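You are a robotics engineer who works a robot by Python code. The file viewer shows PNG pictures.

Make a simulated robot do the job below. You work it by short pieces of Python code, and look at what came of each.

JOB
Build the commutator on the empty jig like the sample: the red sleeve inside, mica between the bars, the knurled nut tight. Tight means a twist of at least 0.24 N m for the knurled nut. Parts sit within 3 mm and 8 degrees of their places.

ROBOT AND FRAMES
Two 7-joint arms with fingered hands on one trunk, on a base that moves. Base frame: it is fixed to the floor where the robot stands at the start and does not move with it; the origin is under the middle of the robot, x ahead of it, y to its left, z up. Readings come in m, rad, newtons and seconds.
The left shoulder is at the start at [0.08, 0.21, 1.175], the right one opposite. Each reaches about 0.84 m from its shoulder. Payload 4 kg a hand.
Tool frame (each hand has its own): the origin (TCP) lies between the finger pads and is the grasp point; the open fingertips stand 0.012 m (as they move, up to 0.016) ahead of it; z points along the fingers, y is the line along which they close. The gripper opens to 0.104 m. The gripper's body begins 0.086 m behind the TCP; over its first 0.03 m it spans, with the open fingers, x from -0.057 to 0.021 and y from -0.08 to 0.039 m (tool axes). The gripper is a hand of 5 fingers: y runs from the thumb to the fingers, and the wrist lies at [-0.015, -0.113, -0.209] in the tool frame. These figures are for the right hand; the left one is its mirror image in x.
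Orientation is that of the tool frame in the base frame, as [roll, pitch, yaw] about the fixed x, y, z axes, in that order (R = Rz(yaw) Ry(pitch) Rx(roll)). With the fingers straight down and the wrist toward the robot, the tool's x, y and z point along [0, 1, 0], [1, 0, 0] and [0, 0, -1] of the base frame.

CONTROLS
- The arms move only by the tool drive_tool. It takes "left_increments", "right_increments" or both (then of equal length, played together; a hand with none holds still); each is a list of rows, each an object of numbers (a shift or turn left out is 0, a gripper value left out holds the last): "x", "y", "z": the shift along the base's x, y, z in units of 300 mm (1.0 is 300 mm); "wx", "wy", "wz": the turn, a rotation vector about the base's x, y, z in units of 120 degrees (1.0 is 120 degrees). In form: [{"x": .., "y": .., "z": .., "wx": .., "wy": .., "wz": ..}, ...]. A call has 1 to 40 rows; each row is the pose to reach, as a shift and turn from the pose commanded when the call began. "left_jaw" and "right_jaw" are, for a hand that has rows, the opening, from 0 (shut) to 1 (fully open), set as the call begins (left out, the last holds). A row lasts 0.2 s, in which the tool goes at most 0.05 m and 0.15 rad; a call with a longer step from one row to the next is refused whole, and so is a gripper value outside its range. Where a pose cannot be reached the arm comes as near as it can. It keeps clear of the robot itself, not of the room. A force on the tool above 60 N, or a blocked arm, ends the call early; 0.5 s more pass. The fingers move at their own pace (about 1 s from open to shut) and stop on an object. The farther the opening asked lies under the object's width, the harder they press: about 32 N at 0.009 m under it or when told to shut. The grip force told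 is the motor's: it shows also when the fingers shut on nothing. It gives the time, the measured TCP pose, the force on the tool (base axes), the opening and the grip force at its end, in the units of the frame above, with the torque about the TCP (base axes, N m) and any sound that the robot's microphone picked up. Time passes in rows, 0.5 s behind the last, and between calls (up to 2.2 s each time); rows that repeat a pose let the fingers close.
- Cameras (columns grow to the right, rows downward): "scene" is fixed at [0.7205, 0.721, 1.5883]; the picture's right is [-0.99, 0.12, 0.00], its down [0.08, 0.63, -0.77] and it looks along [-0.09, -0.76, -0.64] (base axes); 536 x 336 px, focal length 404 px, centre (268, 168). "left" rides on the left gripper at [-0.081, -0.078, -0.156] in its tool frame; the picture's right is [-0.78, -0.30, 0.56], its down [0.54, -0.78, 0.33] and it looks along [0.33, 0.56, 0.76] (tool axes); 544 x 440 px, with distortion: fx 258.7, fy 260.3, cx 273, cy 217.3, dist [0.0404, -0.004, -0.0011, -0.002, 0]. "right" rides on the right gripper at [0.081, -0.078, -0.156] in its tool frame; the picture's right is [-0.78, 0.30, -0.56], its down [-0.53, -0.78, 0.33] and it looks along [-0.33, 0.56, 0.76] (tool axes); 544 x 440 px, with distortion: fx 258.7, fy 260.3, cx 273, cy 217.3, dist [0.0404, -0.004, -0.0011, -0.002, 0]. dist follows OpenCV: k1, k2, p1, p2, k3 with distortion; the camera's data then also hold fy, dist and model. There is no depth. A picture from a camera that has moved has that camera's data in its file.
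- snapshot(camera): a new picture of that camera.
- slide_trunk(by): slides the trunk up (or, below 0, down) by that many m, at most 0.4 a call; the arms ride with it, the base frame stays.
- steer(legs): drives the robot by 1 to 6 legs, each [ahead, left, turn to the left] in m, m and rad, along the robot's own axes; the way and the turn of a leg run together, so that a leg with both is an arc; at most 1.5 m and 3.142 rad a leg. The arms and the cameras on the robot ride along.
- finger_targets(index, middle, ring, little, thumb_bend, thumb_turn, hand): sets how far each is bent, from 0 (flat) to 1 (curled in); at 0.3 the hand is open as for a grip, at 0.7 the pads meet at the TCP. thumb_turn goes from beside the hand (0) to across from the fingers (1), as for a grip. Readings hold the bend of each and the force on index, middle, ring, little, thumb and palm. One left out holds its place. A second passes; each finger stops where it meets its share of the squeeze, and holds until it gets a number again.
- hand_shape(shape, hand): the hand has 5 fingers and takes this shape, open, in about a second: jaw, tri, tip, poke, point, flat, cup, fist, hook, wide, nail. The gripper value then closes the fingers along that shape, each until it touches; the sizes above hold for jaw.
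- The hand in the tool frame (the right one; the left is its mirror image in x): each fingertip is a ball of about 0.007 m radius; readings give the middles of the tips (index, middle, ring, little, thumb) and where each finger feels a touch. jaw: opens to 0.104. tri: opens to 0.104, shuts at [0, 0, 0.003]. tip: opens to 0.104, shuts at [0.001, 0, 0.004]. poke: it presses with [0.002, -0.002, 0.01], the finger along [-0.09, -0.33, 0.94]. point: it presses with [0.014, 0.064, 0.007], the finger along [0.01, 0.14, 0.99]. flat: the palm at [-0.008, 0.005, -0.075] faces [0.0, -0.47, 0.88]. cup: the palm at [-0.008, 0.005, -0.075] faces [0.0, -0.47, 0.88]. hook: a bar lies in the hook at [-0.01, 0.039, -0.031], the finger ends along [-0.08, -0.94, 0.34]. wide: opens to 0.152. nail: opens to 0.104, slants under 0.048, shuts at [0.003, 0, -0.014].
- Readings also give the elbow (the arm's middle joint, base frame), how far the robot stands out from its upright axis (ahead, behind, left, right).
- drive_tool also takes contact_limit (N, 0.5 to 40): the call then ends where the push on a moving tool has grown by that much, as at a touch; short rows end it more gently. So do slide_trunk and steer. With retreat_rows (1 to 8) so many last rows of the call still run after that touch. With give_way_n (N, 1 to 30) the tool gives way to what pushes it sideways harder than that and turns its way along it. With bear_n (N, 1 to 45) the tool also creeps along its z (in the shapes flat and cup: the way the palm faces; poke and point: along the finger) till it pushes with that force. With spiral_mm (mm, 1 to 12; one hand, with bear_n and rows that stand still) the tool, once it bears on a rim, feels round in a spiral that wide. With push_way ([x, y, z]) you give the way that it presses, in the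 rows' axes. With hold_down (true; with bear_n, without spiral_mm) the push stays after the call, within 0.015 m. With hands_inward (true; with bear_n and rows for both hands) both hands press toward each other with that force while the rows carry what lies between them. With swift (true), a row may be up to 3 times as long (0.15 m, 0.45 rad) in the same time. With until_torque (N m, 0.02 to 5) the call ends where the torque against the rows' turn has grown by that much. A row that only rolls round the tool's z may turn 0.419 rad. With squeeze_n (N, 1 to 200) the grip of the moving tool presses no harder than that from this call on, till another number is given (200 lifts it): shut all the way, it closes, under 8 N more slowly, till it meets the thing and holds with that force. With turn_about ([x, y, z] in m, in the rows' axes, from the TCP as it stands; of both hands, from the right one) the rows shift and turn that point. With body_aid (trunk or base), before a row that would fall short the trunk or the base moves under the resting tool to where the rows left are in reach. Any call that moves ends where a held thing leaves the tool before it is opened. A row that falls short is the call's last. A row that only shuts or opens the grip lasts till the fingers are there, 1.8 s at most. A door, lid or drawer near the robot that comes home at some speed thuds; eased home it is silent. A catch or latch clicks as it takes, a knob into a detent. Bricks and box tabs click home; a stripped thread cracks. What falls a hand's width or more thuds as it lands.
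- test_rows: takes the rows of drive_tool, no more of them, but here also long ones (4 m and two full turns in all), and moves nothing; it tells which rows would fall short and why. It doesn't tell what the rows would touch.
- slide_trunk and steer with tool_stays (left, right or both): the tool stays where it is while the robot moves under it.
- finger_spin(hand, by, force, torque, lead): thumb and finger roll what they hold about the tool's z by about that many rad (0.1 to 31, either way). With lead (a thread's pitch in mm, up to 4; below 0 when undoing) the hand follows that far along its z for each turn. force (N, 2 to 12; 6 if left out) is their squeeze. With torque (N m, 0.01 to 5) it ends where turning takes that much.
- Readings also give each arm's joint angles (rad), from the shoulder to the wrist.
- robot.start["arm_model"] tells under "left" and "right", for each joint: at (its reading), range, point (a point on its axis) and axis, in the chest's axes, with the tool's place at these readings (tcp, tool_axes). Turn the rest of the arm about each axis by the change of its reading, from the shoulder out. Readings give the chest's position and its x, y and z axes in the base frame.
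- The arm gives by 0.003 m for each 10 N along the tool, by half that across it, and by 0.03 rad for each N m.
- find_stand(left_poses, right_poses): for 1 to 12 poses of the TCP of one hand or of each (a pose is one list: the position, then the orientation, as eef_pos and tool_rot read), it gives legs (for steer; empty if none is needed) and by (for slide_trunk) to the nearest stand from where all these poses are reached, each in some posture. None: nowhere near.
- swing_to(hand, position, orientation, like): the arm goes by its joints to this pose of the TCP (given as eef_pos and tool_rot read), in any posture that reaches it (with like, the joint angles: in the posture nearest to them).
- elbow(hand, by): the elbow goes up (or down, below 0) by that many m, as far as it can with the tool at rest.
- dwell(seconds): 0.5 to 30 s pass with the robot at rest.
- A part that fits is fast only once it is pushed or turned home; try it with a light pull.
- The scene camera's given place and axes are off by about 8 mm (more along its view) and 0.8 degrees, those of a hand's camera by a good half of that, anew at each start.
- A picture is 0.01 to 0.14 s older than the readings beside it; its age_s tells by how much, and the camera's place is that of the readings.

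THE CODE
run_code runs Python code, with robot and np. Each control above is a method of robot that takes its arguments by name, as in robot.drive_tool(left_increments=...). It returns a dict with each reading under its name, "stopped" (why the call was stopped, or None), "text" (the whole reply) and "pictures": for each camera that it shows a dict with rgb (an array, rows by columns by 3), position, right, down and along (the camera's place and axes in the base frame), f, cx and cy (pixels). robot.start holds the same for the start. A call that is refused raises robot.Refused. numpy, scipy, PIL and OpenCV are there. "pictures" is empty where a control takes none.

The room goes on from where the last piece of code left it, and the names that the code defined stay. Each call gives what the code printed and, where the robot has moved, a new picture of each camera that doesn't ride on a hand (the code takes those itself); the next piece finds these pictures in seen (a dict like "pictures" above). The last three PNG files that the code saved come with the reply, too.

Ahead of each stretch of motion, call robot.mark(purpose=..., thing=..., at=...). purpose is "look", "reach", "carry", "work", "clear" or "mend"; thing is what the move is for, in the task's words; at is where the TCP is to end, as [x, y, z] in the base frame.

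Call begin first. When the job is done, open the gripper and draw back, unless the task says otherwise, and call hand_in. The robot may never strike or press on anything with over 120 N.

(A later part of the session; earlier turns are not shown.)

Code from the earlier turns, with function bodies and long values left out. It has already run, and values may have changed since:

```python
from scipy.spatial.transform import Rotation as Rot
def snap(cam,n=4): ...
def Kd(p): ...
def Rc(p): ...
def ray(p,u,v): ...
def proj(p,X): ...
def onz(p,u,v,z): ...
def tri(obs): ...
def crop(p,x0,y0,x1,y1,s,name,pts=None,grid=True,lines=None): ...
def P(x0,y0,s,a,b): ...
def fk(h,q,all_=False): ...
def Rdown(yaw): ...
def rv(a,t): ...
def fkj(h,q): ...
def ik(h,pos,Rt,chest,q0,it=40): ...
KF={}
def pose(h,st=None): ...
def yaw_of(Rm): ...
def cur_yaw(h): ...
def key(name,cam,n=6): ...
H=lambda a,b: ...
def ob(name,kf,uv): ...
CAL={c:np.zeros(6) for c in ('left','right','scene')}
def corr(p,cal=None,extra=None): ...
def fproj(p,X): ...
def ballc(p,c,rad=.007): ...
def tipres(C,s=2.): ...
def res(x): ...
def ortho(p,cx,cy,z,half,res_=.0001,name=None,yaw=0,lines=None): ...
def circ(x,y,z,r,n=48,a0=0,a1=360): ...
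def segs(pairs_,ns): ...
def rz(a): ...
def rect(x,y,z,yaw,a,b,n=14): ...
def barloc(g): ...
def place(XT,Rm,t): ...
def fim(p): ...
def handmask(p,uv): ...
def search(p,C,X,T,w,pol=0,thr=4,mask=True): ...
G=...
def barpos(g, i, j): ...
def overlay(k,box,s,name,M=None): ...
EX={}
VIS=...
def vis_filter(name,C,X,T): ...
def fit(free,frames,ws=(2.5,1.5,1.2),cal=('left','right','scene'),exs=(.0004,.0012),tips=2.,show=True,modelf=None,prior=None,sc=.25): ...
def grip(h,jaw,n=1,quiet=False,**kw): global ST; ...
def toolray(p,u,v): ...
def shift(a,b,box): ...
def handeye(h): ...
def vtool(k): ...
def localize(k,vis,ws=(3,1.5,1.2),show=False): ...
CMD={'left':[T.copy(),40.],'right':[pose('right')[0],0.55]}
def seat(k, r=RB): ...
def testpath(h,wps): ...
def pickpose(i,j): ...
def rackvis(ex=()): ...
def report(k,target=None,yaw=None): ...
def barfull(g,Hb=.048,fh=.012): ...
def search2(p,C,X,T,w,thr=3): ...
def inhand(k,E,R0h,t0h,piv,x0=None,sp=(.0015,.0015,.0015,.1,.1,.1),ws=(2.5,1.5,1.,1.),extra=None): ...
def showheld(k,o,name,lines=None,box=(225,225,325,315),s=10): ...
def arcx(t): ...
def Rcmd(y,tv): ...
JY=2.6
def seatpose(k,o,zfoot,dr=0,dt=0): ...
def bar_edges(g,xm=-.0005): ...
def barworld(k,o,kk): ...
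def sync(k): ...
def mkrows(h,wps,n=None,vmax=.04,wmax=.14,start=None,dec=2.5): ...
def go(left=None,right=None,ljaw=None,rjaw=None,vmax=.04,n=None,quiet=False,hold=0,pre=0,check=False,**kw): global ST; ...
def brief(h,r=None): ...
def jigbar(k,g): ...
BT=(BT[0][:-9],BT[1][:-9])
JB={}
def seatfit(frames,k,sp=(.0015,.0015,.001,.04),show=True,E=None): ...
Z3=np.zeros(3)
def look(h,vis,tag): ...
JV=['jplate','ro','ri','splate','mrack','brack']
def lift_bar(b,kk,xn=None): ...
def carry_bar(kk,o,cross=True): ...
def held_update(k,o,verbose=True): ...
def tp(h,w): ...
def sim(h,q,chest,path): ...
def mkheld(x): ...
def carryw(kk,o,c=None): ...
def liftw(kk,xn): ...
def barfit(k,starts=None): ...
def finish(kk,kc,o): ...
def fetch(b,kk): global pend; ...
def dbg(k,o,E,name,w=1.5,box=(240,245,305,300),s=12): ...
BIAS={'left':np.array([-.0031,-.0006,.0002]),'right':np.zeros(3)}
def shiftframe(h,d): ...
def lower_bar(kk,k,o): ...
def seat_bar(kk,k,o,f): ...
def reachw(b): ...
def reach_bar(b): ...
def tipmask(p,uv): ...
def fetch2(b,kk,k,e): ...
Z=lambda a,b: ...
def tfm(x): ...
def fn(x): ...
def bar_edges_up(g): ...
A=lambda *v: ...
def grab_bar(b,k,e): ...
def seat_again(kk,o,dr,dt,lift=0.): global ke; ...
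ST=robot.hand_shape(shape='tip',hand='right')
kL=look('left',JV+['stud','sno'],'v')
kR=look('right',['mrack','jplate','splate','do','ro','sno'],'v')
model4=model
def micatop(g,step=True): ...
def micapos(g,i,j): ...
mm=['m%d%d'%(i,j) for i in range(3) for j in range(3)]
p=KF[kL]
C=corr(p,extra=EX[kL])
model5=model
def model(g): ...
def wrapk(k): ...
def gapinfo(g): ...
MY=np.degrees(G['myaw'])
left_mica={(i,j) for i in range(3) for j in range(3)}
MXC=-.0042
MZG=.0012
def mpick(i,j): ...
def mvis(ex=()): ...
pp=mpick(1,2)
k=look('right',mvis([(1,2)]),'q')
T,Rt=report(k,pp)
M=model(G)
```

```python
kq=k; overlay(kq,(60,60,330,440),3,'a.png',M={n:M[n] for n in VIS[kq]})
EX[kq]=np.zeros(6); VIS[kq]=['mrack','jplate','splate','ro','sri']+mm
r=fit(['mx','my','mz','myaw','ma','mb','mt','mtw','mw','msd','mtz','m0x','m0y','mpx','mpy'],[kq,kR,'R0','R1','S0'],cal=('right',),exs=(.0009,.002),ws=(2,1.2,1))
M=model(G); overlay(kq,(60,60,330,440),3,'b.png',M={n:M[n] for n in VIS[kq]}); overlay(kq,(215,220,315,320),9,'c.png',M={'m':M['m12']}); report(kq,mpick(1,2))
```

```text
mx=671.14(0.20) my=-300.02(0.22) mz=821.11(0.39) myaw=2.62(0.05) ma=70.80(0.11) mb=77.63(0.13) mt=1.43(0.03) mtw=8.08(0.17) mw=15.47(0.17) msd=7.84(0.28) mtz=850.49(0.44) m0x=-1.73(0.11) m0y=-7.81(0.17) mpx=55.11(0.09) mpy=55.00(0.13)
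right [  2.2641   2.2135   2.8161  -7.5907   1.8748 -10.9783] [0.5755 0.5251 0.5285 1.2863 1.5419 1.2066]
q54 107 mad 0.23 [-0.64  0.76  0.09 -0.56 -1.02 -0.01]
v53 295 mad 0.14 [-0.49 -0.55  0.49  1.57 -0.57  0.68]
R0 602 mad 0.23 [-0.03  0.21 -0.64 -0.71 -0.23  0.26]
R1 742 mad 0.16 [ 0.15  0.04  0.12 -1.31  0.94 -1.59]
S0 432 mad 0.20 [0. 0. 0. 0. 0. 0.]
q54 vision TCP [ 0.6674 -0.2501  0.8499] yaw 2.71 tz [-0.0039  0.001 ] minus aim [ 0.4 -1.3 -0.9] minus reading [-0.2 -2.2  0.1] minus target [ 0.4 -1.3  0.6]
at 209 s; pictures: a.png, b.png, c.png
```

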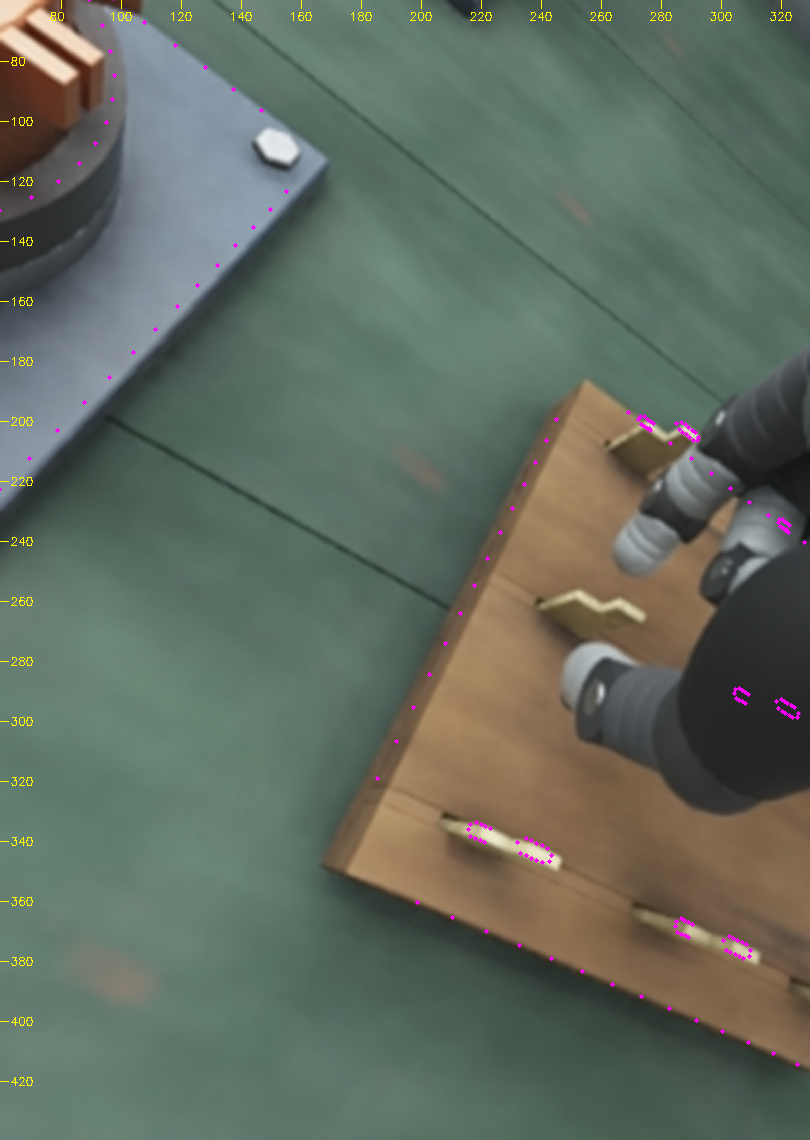

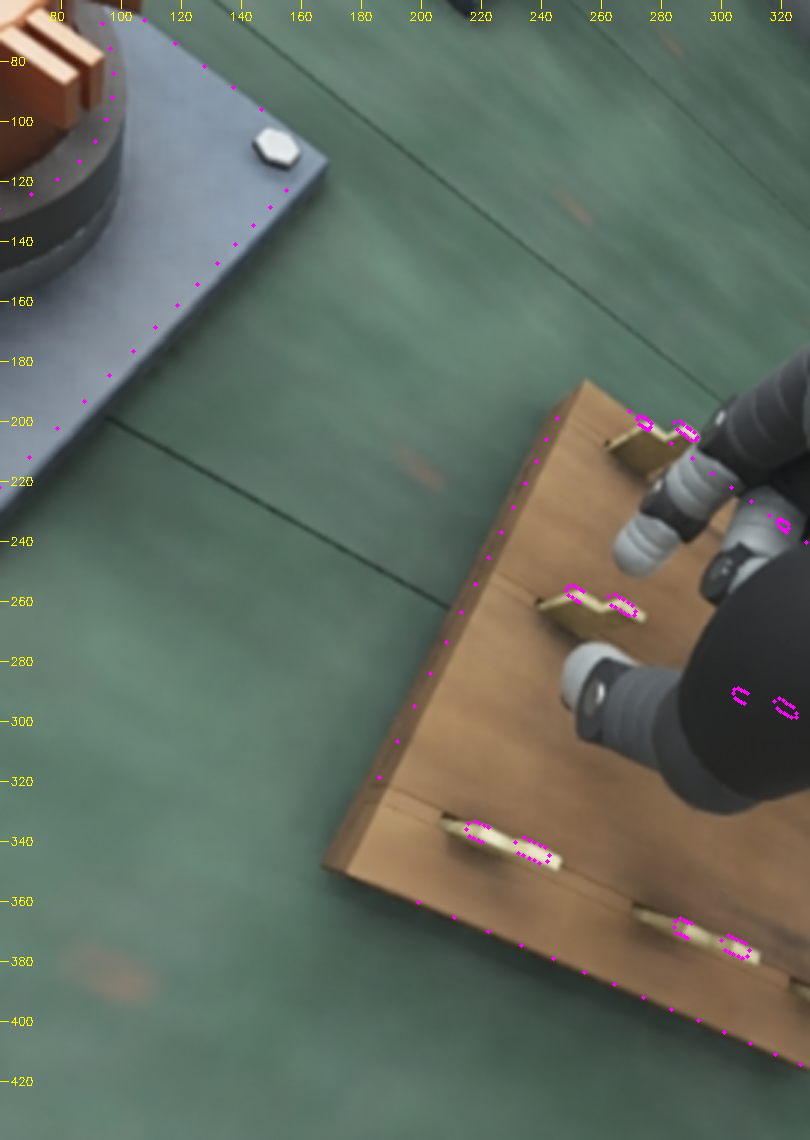

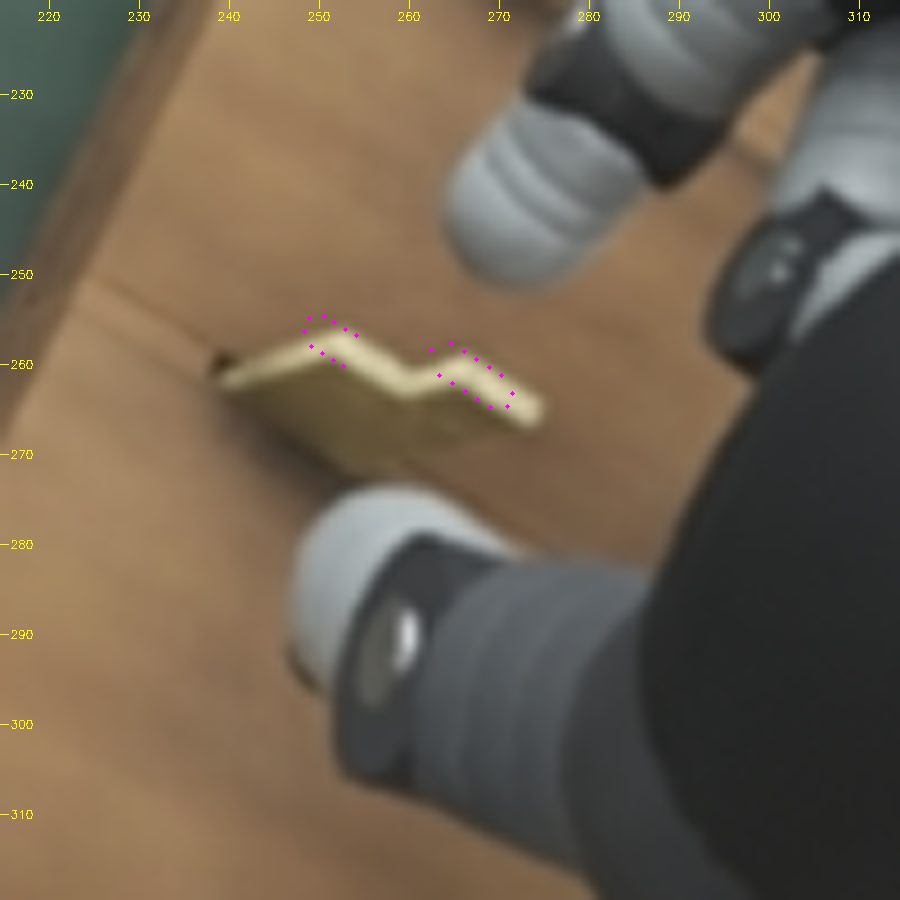

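```python
CAL['right']=np.array([2.67,1.64,2.71,-8.47,1.48,-11.64])*1e-3
print({k:(np.round(v,5) if not isinstance(v,(list,dict)) else v) for k,v in G.items()})
```

```text
{'jx': np.float64(0.68035), 'jy': np.float64(-0.05908), 'jyaw': np.float64(0.04711), 'pz': np.float64(0.80828), 'ph': np.float64(0.06958), 'rz': np.float64(0.83861), 'ro': np.float64(0.04703), 'ri': np.float64(0.04028), 'hz': np.float64(0.8595), 'hr': np.float64(0.01728), 'tz': np.float64(0.88931), 'tr': np.float64(0.00504), 'sx': np.float64(0.92037), 'sy': np.float64(-0.04792), 'syaw': np.float64(0.04761), 'lx': np.float64(0.806), 'ly': np.float64(-0.02938), 'lz': np.float64(0.83866), 'lo': np.float64(0.02219), 'li': np.float64(0.01905), 'nx': np.float64(0.81293), 'ny': np.float64(0.21336), 'nz': np.float64(0.81487), 'no': np.float64(0.01667), 'ni': np.float64(0.00598), 'dx': np.float64(0.96185), 'dy': np.float64(-0.39728), 'dz': np.float64(0.8104), 'do': np.float64(0.02855), 'bx': np.float64(0.65913), 'by': np.float64(0.19024), 'bz': np.float64(0.81891), 'byaw': np.float64(0.04569), 'ba': np.float64(0.08157), 'bb': np.float64(0.07752), 'mx': np.float64(0.67114), 'my': np.float64(-0.30002), 'mz': np.float64(0.82111), 'myaw': np.float64(0.04576), 'ma': np.float64(0.0708), 'mb': np.float64(0.07763), 'fw': np.float64(0.00501), 'fwi': np.float64(0.00126), 'fl': np.float64(0.00969), 'fz': np.float64(0.00036), 'xo': np.float64(-0.00214), 'wo': np.float64(0.01083), 'xs': np.float64(-0.00787), 'xi': np.float64(-0.01518), 'sd': np.float64(0.00802), 'btz': np.float64(0.85653), 'bpx': np.float64(0.05503), 'bpy': np.float64(0.055), 'b0x': np.float64(-5e-05), 'b0y': np.float64(-0.00783), 'l0x': np.float64(0.82101), 'l0y': np.float64(0.05722), 'sbr': np.float64(0.03836), 'sbz': np.float64(0.8704), 'sph': np.float64(-0.00159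), 'snz': np.float64(0.89105), 'sdz': np.float64(0.877), 'jph': np.float64(-0.00319), 'hx': np.float64(0.67897), 'hy': np.float64(-0.05793), 'hhz': np.float64(0.90283), 'hh': np.float64(0.03943), 'hbx': np.float64(0.0), 'hby': np.float64(0.0), 'rbz': np.float64(0.82634), 'rbw': np.float64(0.00064), 'rb0': np.float64(0.0235), 'flz': np.float64(0.8225), 'flr': np.float64(0.0395), 'kx': np.float64(0.68114), 'ky': np.float64(-0.05897), 'kz': np.float64(0.8608), 'wb': np.float64(0.01147), 'xb': np.float64(-0.00301), 'mt': np.float64(0.00143), 'mtw': np.float64(0.00808), 'mw': np.float64(0.01547), 'msd': np.float64(0.00784), 'mtz': np.float64(0.85049), 'm0x': np.float64(-0.00173), 'm0y': np.float64(-0.00781), 'mpx': np.float64(0.05511), 'mpy': np.float64(0.055), 'smr': np.float64(0.03829), 'smz': np.float64(0.87096)}
at 209 s; pictures: none, as the robot has not moved
```

```python
G.update(mx=.67126,my=-.30011,mz=.8211,myaw=np.radians(2.65),mt=.00134,mtw=.008,mw=.01548,msd=.0079,mtz=.8520,m0x=-.00182,m0y=-.00755,mpx=.0549,mpy=.0548)
def locscore(k):
    M=model(G); C=corr(KF[k],extra=EX.get(k)); s=0
    for nme in VIS[k]:
        X,T,pol=M[nme]; ok,n,q=search(KF[k],C,X,T,1.2,pol); ok&=vis_filter(nme,C,X,T)
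        if ok.any(): e=((fproj(C,X[ok])-q[ok])*n[ok]).sum(1); s+=np.exp(-(e/.4)**2).sum()
    return s
def mlocalize(k,vis,starts=None,show=True):
    best=None; R_=Rc(KF[k]); out=[]
    for d in starts or [(0,0,0),(.0015,0,0),(-.0015,0,0),(0,.0015,0),(0,-.0015,0),(0,0,.0015),(0,0,-.0015)]:
        EX[k]=np.r_[R_.T@np.array(d,float),0,0,0]; localize(k,vis,ws=(2.5,1.5,1.2)); s=locscore(k); out.append(round(s))
        if best is None or s>best[0]: best=(s,EX[k].copy())
    EX[k]=best[1]
    if show: print('scores',out)
    return vtool(k)
import time; t0=time.time()
print(kq,VIS[kq])
mlocalize(kq,VIS[kq]); print(time.time()-t0)
report(kq,mpick(1,2)); print(mpick(1,2))
overlay(kq,(0,0,544,440),2,'/tmp/a.png')
overlay(kq,(225,225,325,315),10,'/tmp/b.png')
crop(KF[kq],225,225,325,315,10,'/tmp/c.png')
```

```text
q54 ['mrack', 'jplate', 'splate', 'ro', 'sri', 'm00', 'm01', 'm02', 'm10', 'm11', 'm12', 'm20', 'm21', 'm22']
scores [66, 34, 63, 119, 49, 62, 64]
2.089524507522583
q54 vision TCP [ 0.6672 -0.2475  0.8498] yaw 2.75 tz [-0.0051  0.0012] minus aim [ 0.2  1.3 -1. ] minus reading [-0.4  0.4 -0. ] minus target [ 0.2  1.3 -1. ]
[ 0.6671 -0.2488  0.8508]
at 209 s; pictures: a.png, b.png, c.png
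```

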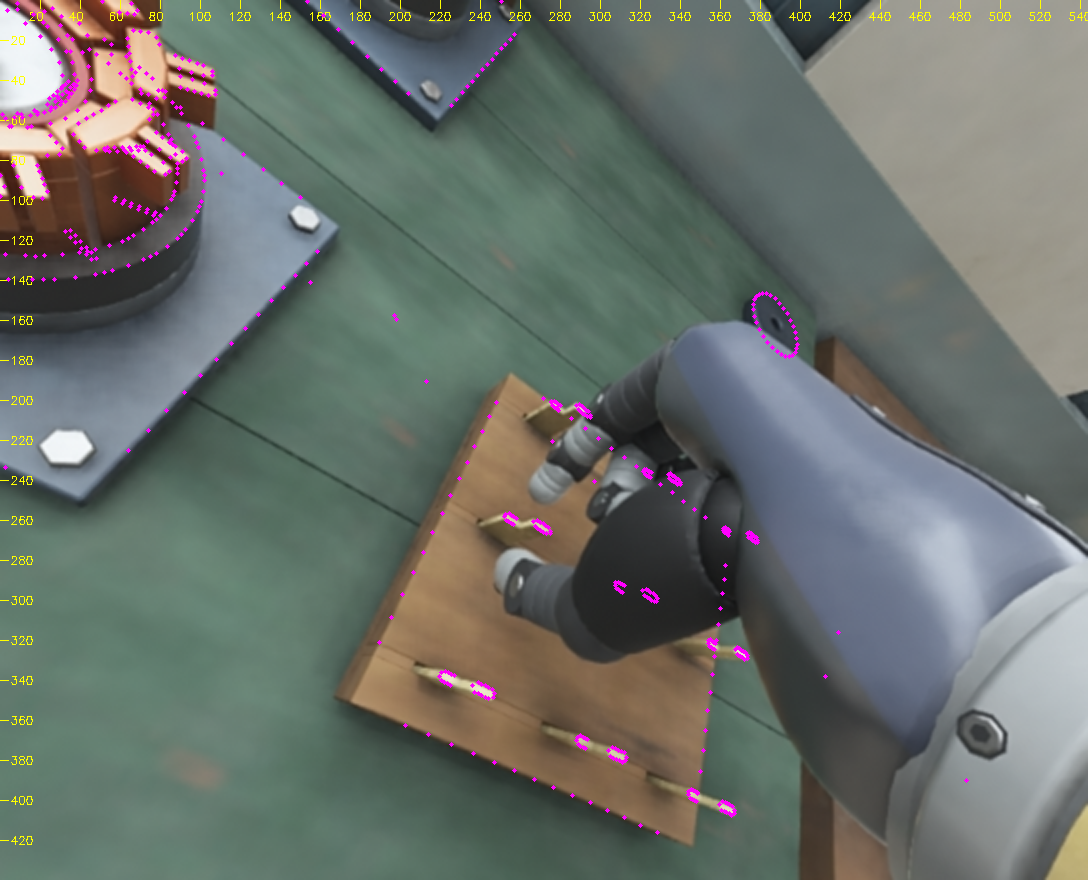

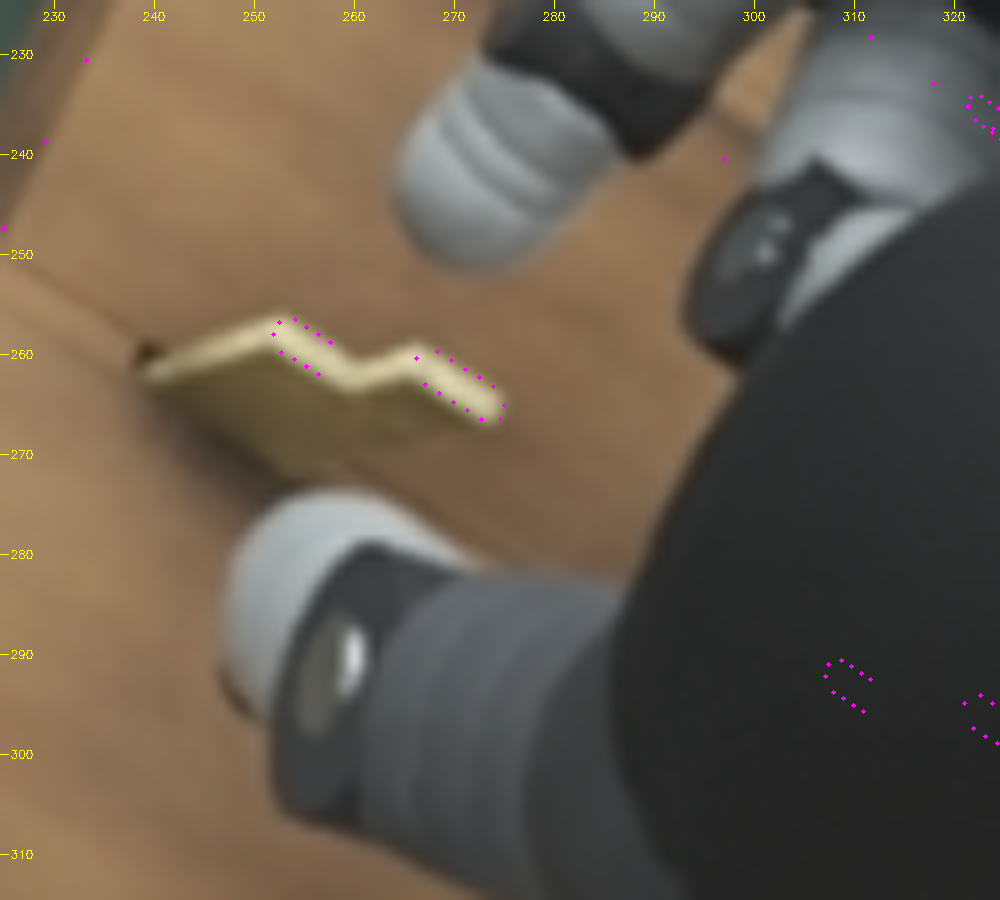

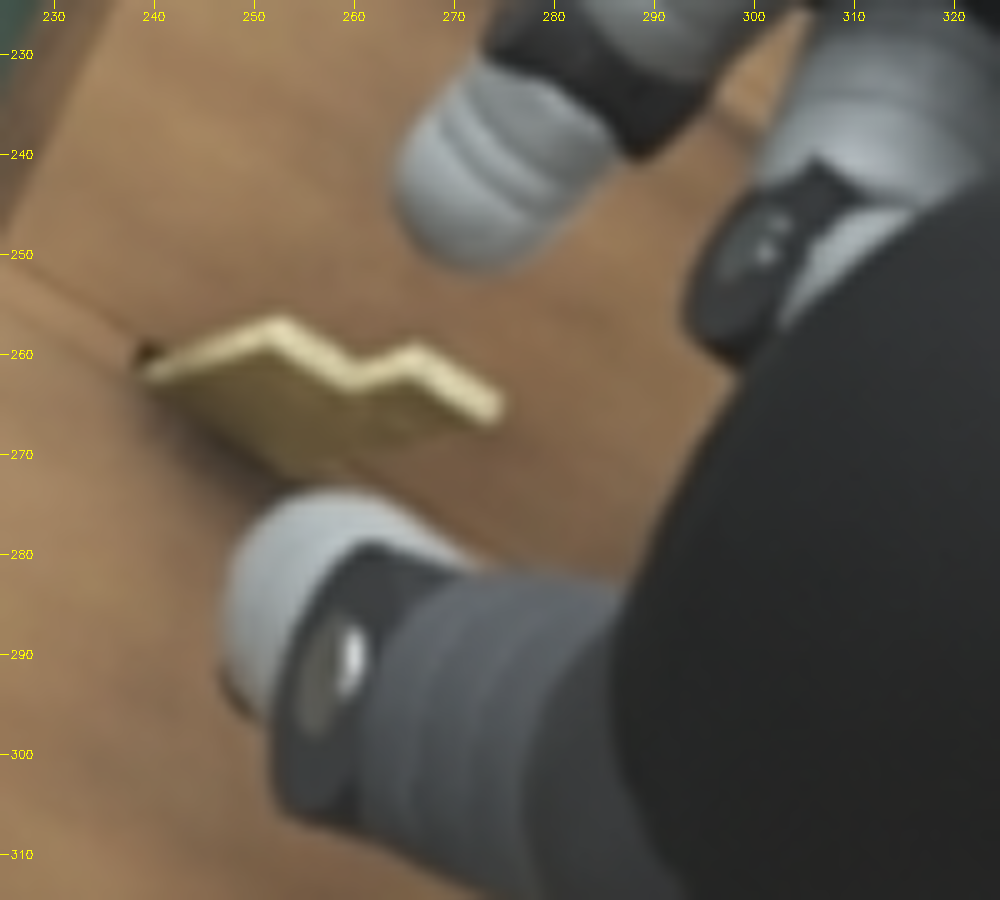

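```python
sync(kq); tgt=mpick(1,2)
robot.mark(purpose='reach',thing='mica',at=list(map(float,tgt)))
go(right=[(tgt,MY)],rjaw=0.0,squeeze_n=6,hold=6)
print(ST['right_fingertips'],ST['right_grasp_force'],ST.get('right_touch'))
k=look('right',mvis([(1,2)]),'g'); mlocalize(k,VIS[k]); report(k,tgt)
overlay(k,(225,225,325,315),10,'/tmp/b.png')
```

```text
r t 211.2 p [ 0.6675 -0.2494  0.8509] yaw 2.7 F [0.01, -0.13, 0.35] op 0.0007 ff [5.1, 0.0, 0.0, 0.0, 4.8, 0.0] q [ 1.6  0.8 -2.1  2.   0.2 -1.1  0.7] stop 
   > right_touch: [[0.0006, 0.0, 0.0037], -, -, -, [0.0, -0.0013, 0.0032]]
   reading - aim (mm) [ 0.4 -0.6  0.1]
[[0.002, 0.0051, 0.0041], [-0.0076, -0.0044, -0.0506], [-0.0245, -0.0077, -0.0593], [-0.0355, -0.008, -0.065], [0.0006, -0.0081, 0.0017]] 6.3 [[0.0006, 0.0, 0.0037], None, None, None, [0.0, -0.0013, 0.0032]]
scores [103, 104, 103, 103, 103, 103, 103]
g55 vision TCP [ 0.6673 -0.2492  0.8504] yaw 2.75 tz [-0.0052  0.0012] minus aim [ 0.2 -0.4 -0.4] minus reading [-0.2  0.2 -0.5] minus target [ 0.2 -0.4 -0.4]
at 211 s; pictures: scene, b.png
```

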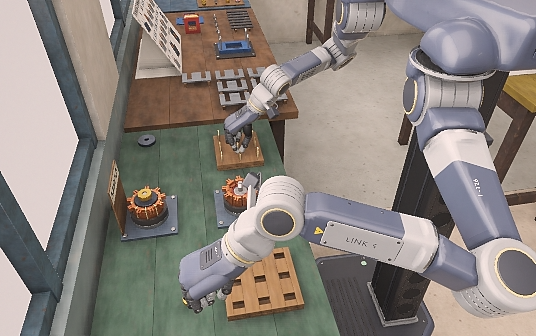

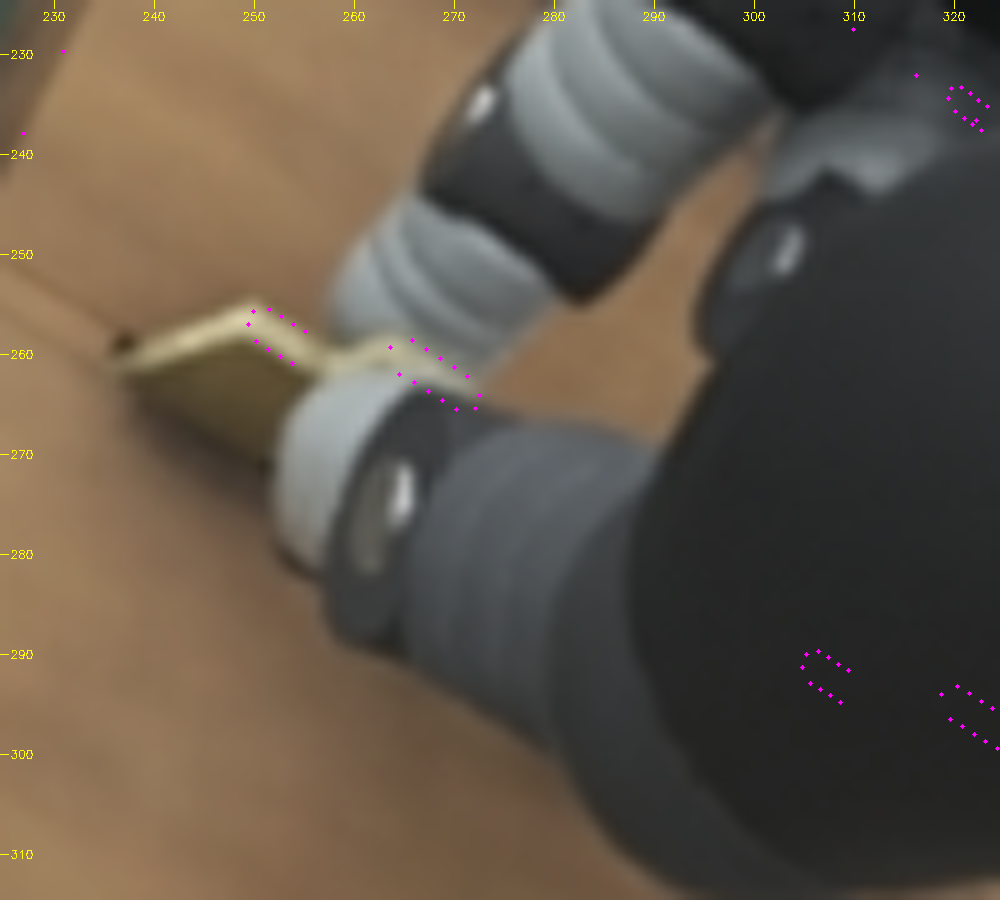

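```python
sync(k); p0=CMD['right'][0].copy(); left_mica.discard((1,2))
J0=np.array([G['jx'],G['jy'],0.])
def gapR(g): return rz(np.radians(JY-70+40*g))
def gapyaw(g): return JY+20+40*g
hv=J0+gapR(0)@[.034,0,0]+[0,0,.922]
robot.mark(purpose='carry',thing='mica',at=list(map(float,hv-[0,0,.04])))
go(right=[(p0+[0,0,.016],MY,Z3,.008),(p0+[0.002,.01,.05],MY+2,Z3,.025),(np.array([.683,-.15,.925]),15.,Z3,.03)],check=True)
print(ST['right_fingertips'],ST['right_grasp_force'],ST.get('right_touch'))
k=look('right',mvis()+['jb%d'%i for i in range(-5,4)],'c'); mlocalize(k,VIS[k]); report(k)
overlay(k,(0,0,544,440),2,'/tmp/a.png')
crop(KF[k],215,225,305,300,12,'/tmp/b.png')
```

```text
r t 213.4 p [ 0.6831 -0.1514  0.9253] yaw 15.0 F [0.8, 0.6, -0.2] op 0.0007 ff [5.1, 0.0, 0.1, 0.1, 5.1, 0.0] q [ 1.1  0.7 -1.7  2.1  0.4 -1.4  0.7] stop 
   > right_touch: [[0.0006, -0.0011, 0.0034], -, -, -, [0.0008, -0.0017, 0.0026]]
   reading - aim (mm) [ 0.1 -1.4  0.3]
[[0.002, 0.0051, 0.0041], [-0.0076, -0.002, -0.0583], [-0.0248, -0.004, -0.066], [-0.0371, -0.0045, -0.0704], [0.0006, -0.0081, 0.0017]] 6.1 [[0.0006, -0.0011, 0.0034], None, None, None, [0.0008, -0.0017, 0.0026]]
scores [396, 395, 395, 396, 396, 395, 396]
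c56 vision TCP [ 0.6816 -0.151   0.9253] yaw 14.77 tz [-0.0051 -0.0036] minus aim [-1.4 -1.   0.3] minus reading [-1.5  0.4 -0. ]
at 213 s; pictures: scene, a.png, b.png
```

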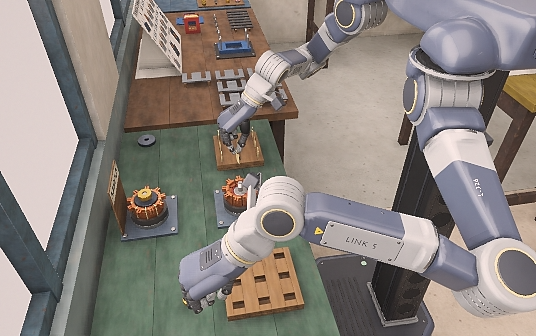

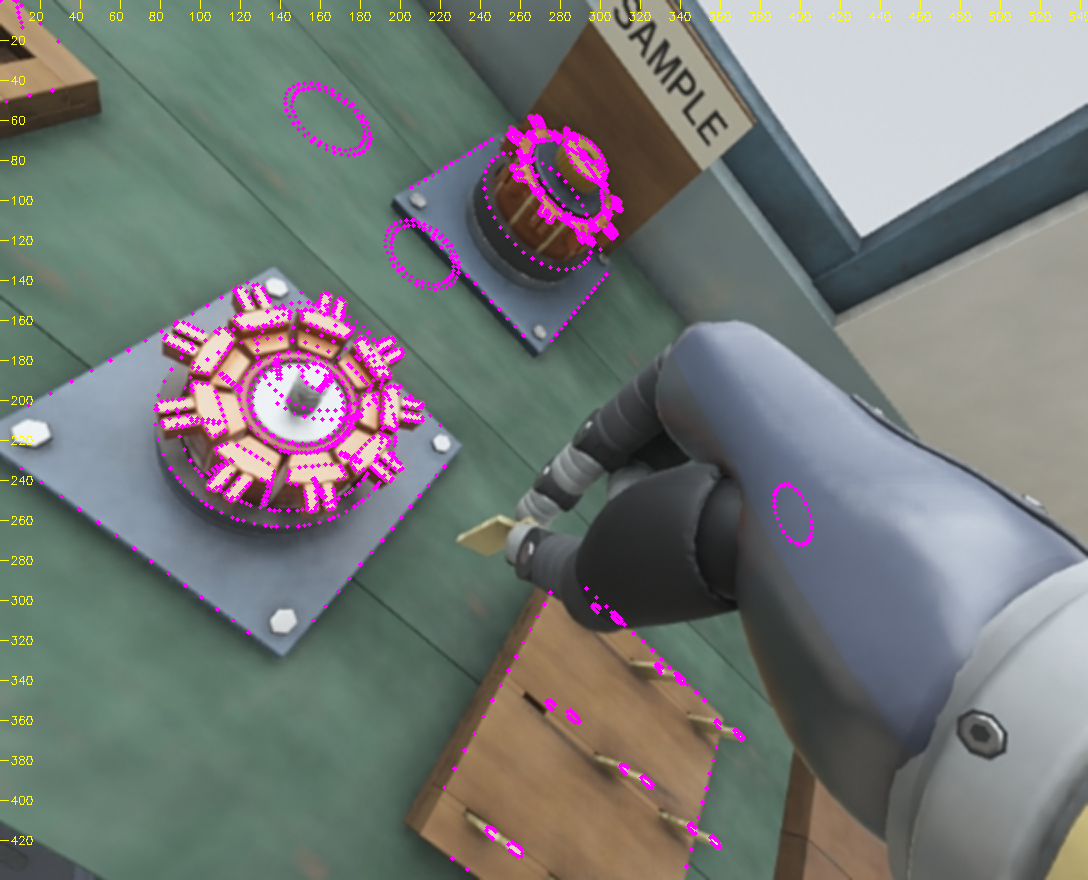

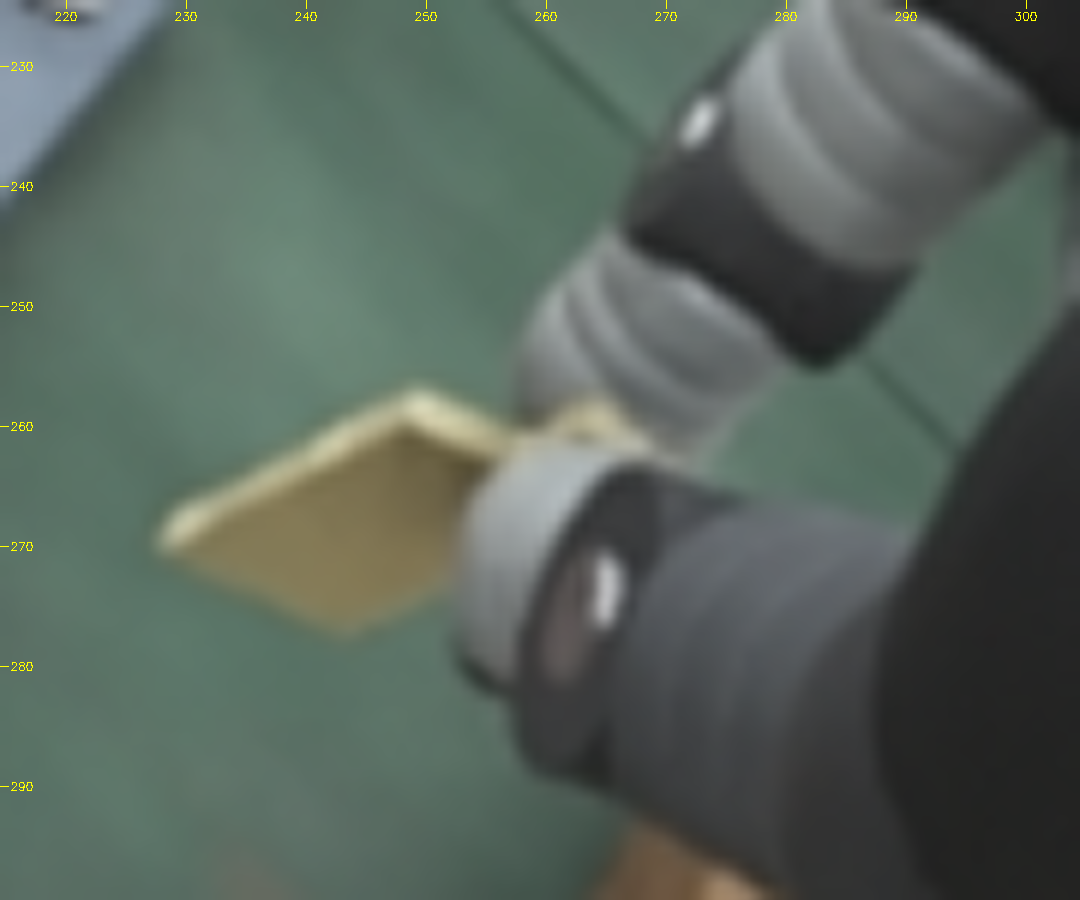

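```python
G['mh']=.0435
A=lambda *v:np.array(v,float)
def micaE(g=G,t=None):
    t=t or g['mt']; a=-g['mtw']; b=-g['mw']; d=-g['msd']; H=-g['mh']
    E=[(A(b,t,d),A(b,t,H)),(A(b,-t,d),A(b,-t,H)),(A(b,-t,H),A(0,-t,H)),(A(b,-t,H),A(b,t,H)),(A(0,-t,H),A(0,-t,H+.016)),(A(b,t,d),A(a-.001,t,d)),(A(b,-t,d),A(a-.002,-t,d))]
    n=[14,14,12,2,8,6,5]
    X,T=segs(E,n); return X,T,np.repeat(np.arange(len(n)),n)
def micafull(g=G):
    t=g['mt']; a=-g['mtw']; b=-g['mw']; d=-g['msd']; H=-g['mh']
    o=lambda y:np.array([[0,y,0],[a,y,0],[a,y,d],[b,y,d],[b,y,H],[0,y,H],[0,y,0]])
    return [o(t),o(-t)]
RM0=np.diag([-1.,1,-1])
def micahand(k,t0h=None,show=True,name='/tmp/b.png',ymid=None,starts=None):
    tips=KF[k]['tips']; piv=(tips[0]+tips[4])/2; ymid=piv[1]+.0002 if ymid is None else ymid
    t0h=A(-.0042,ymid,-.0012) if t0h is None else t0h; E=micaE()
    def extra(Rh,th): return [((A(piv[0],ymid,piv[2])-th)@Rh[:,1])/.0002]
    best=None
    for x0 in starts or [np.r_[0,0,0,a,b,c] for a in (0,.06,.12) for b in (-.05,0,.05) for c in (-.08,0)]:
        o=inhand(k,E,RM0,t0h,piv,x0=x0,sp=(.001,.001,.0007,.12,.08,.12),extra=extra)
        if best is None or o['score']>best['score']: best=o
    o=best; o['foot']=o['R']@A(-G['mw']/2,0,-G['mh'])+o['t']
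    J=np.zeros((3,6)); J[:,:3]=np.eye(3); v=o['foot']-piv; J[:,3:]=-np.array([[0,-v[2],v[1]],[v[2],0,-v[0]],[-v[1],v[0],0]])
    if show:
        print('score %.2f'%o['score'],'shift',np.round(o['x'][:3]*1000,2),'rot',np.round(np.degrees(o['x'][3:]),1),'sd',np.round(np.sqrt(np.diag(o['cov']))*[1000,1000,1000,57,57,57],2),'foot',np.round(o['foot']*1000,1),'sd',np.round(np.sqrt(np.diag(J@o['cov']@J.T))*1000,2))
        X=E[0]@o['R'].T+o['t']; ok,n,q,b=search2(KF[k],o['C'],X,E[1]@o['R'].T,1.2)
        crop(KF[k],215,235,290,295,14,name,pts=q[ok],lines=[fproj(o['C'],l@o['R'].T+o['t']) for l in micafull()])
    return o
kc=k
o=micahand(kc)
```

```text
score 0.83 shift [ 0.8   0.21 -1.05] rot [ 2.  -1.5 -5.2] sd [0.31 0.17 0.45 0.27 0.53 0.88] foot [ 3.3 -2.6 41.3] sd [0.25 0.21 0.45]
at 213 s; pictures: b.png
```

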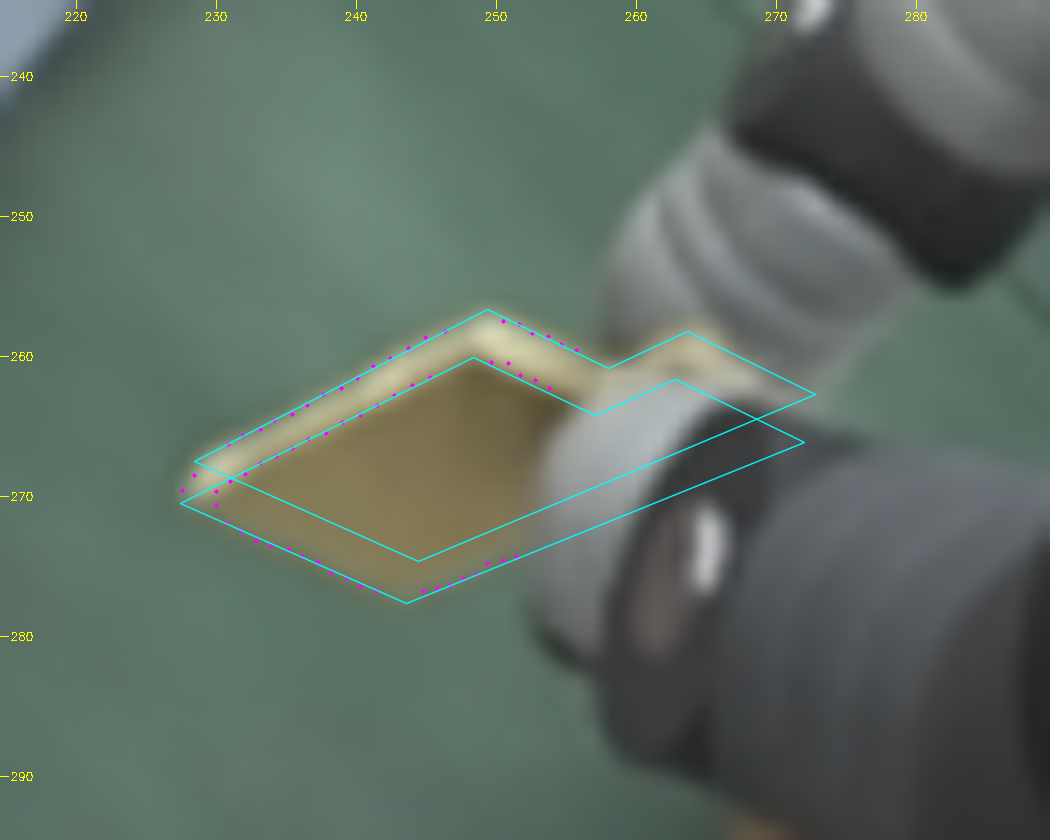

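```python
def split(Rt,yaw0):
    y=yaw0
    for _ in range(6):
        tv=Rot.from_matrix(Rdown(y).T@Rt).as_rotvec(); y-=np.degrees(tv[2])
    tv=Rot.from_matrix(Rdown(y).T@Rt).as_rotvec(); return y,tv
def gapline(g):
    c,w=gapinfo(g); a,b=np.polyfit(c[:,0],c[:,1],1); return a,b,w
def micagoal(g,zf,o,ro=.0388,dt=0.,yaw0=None):
    a,b,w=gapline(g); rc=ro-G['mw']/2; Rg=gapR(g)
    F=J0+Rg@A(rc,a*rc+b+dt,zf); Rm=Rg@rz(np.arctan(a)); Rt=Rm@o['R'].T
    y,tv=split(Rt,gapyaw(g) if yaw0 is None else yaw0); return F-Rt@o['foot'],y,tv
def micaerr(k,g,o,ro=.0388,show=True):
    T,Rt=vtool(k); a,b,w=gapline(g); Rg=gapR(g); F=Rg.T@(T+Rt@o['foot']-J0); rc=ro-G['mw']/2
    rv=np.degrees(Rot.from_matrix((Rg@rz(np.arctan(a))).T@Rt@o['R']).as_rotvec())
    e=A(F[0]-rc,F[1]-(a*F[0]+b),F[2])
    if show: print('gap',g,'w',np.round(w*1000,1),'foot dr %.2f dt %.2f z %.1f'%tuple(e*1000),'rot',np.round(rv,1))
    return e,rv
JBV=['jb%d'%i for i in range(-5,4)]
def worldlines(k,o,name,box=(195,225,295,305),s=11,extra=()):
    C=corr(KF[k],extra=EX.get(k)); M=model(G)
    pts=np.vstack([fproj(C,M[n][0]) for n in JBV])
    crop(KF[k],*box,s,name,pts=pts,lines=[fproj(o['C'],l@o['R'].T+o['t']) for l in micafull()]+[fproj(C,l) for l in extra])
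sync(kc); g=0
P,y,tv=micagoal(g,.8735,o); print(P,y,tv)
go(right=[(P+[0,0,.004],y,tv,.02),(P,y,tv,.005)],check=True)
k=look('right',JV+JBV,'h'); mlocalize(k,VIS[k]); report(k)
o2=micahand(k,starts=[o['x']]); micaerr(k,g,o); micaerr(k,g,o2)
worldlines(k,o,'/tmp/c.png'); crop(KF[k],195,225,295,305,11,'/tmp/d.png')
```

```text
[ 0.6949 -0.0916  0.9147] 17.072601131383898 [-0.0332  0.0273 -0.    ]
r t 214.8 p [ 0.6967 -0.0916  0.9155] yaw 16.8 F [0.6, 0.2, 0.6] op 0.0007 ff [5.1, 0.1, 0.0, 0.0, 5.1, 0.1] q [ 0.8  0.7 -1.7  2.   0.3 -1.4  0.8] stop 
   > right_touch: [[0.0015, 0.0007, 0.003], -, -, -, [0.0005, -0.0021, 0.0035]]
   reading - aim (mm) [ 1.8 -0.   0.8]
scores [318, 318, 318, 318, 127, 318, 318]
h57 vision TCP [ 0.6962 -0.0903  0.9151] yaw 16.69 tz [0.0231 0.0327] minus aim [1.3 1.3 0.3] minus reading [-0.5  1.3 -0.4] 
score 0.54 shift [ 0.75  0.1  -0.42] rot [ 1.8 -2.5 -3.5] sd [0.37 0.17 0.47 0.29 0.62 1.27] foot [ 2.5 -2.5 41.9] sd [0.29 0.21 0.47]
gap 0 w [2.3 2.5 2.8] foot dr -0.59 dt 1.63 z 873.8 rot [-0.1 -0.1 -0.4]
gap 0 w [2.3 2.5 2.8] foot dr 0.16 dt 1.64 z 873.2 rot [-0.  -1.2 -2.1]
at 215 s; pictures: scene, b.png, c.png, d.png
```

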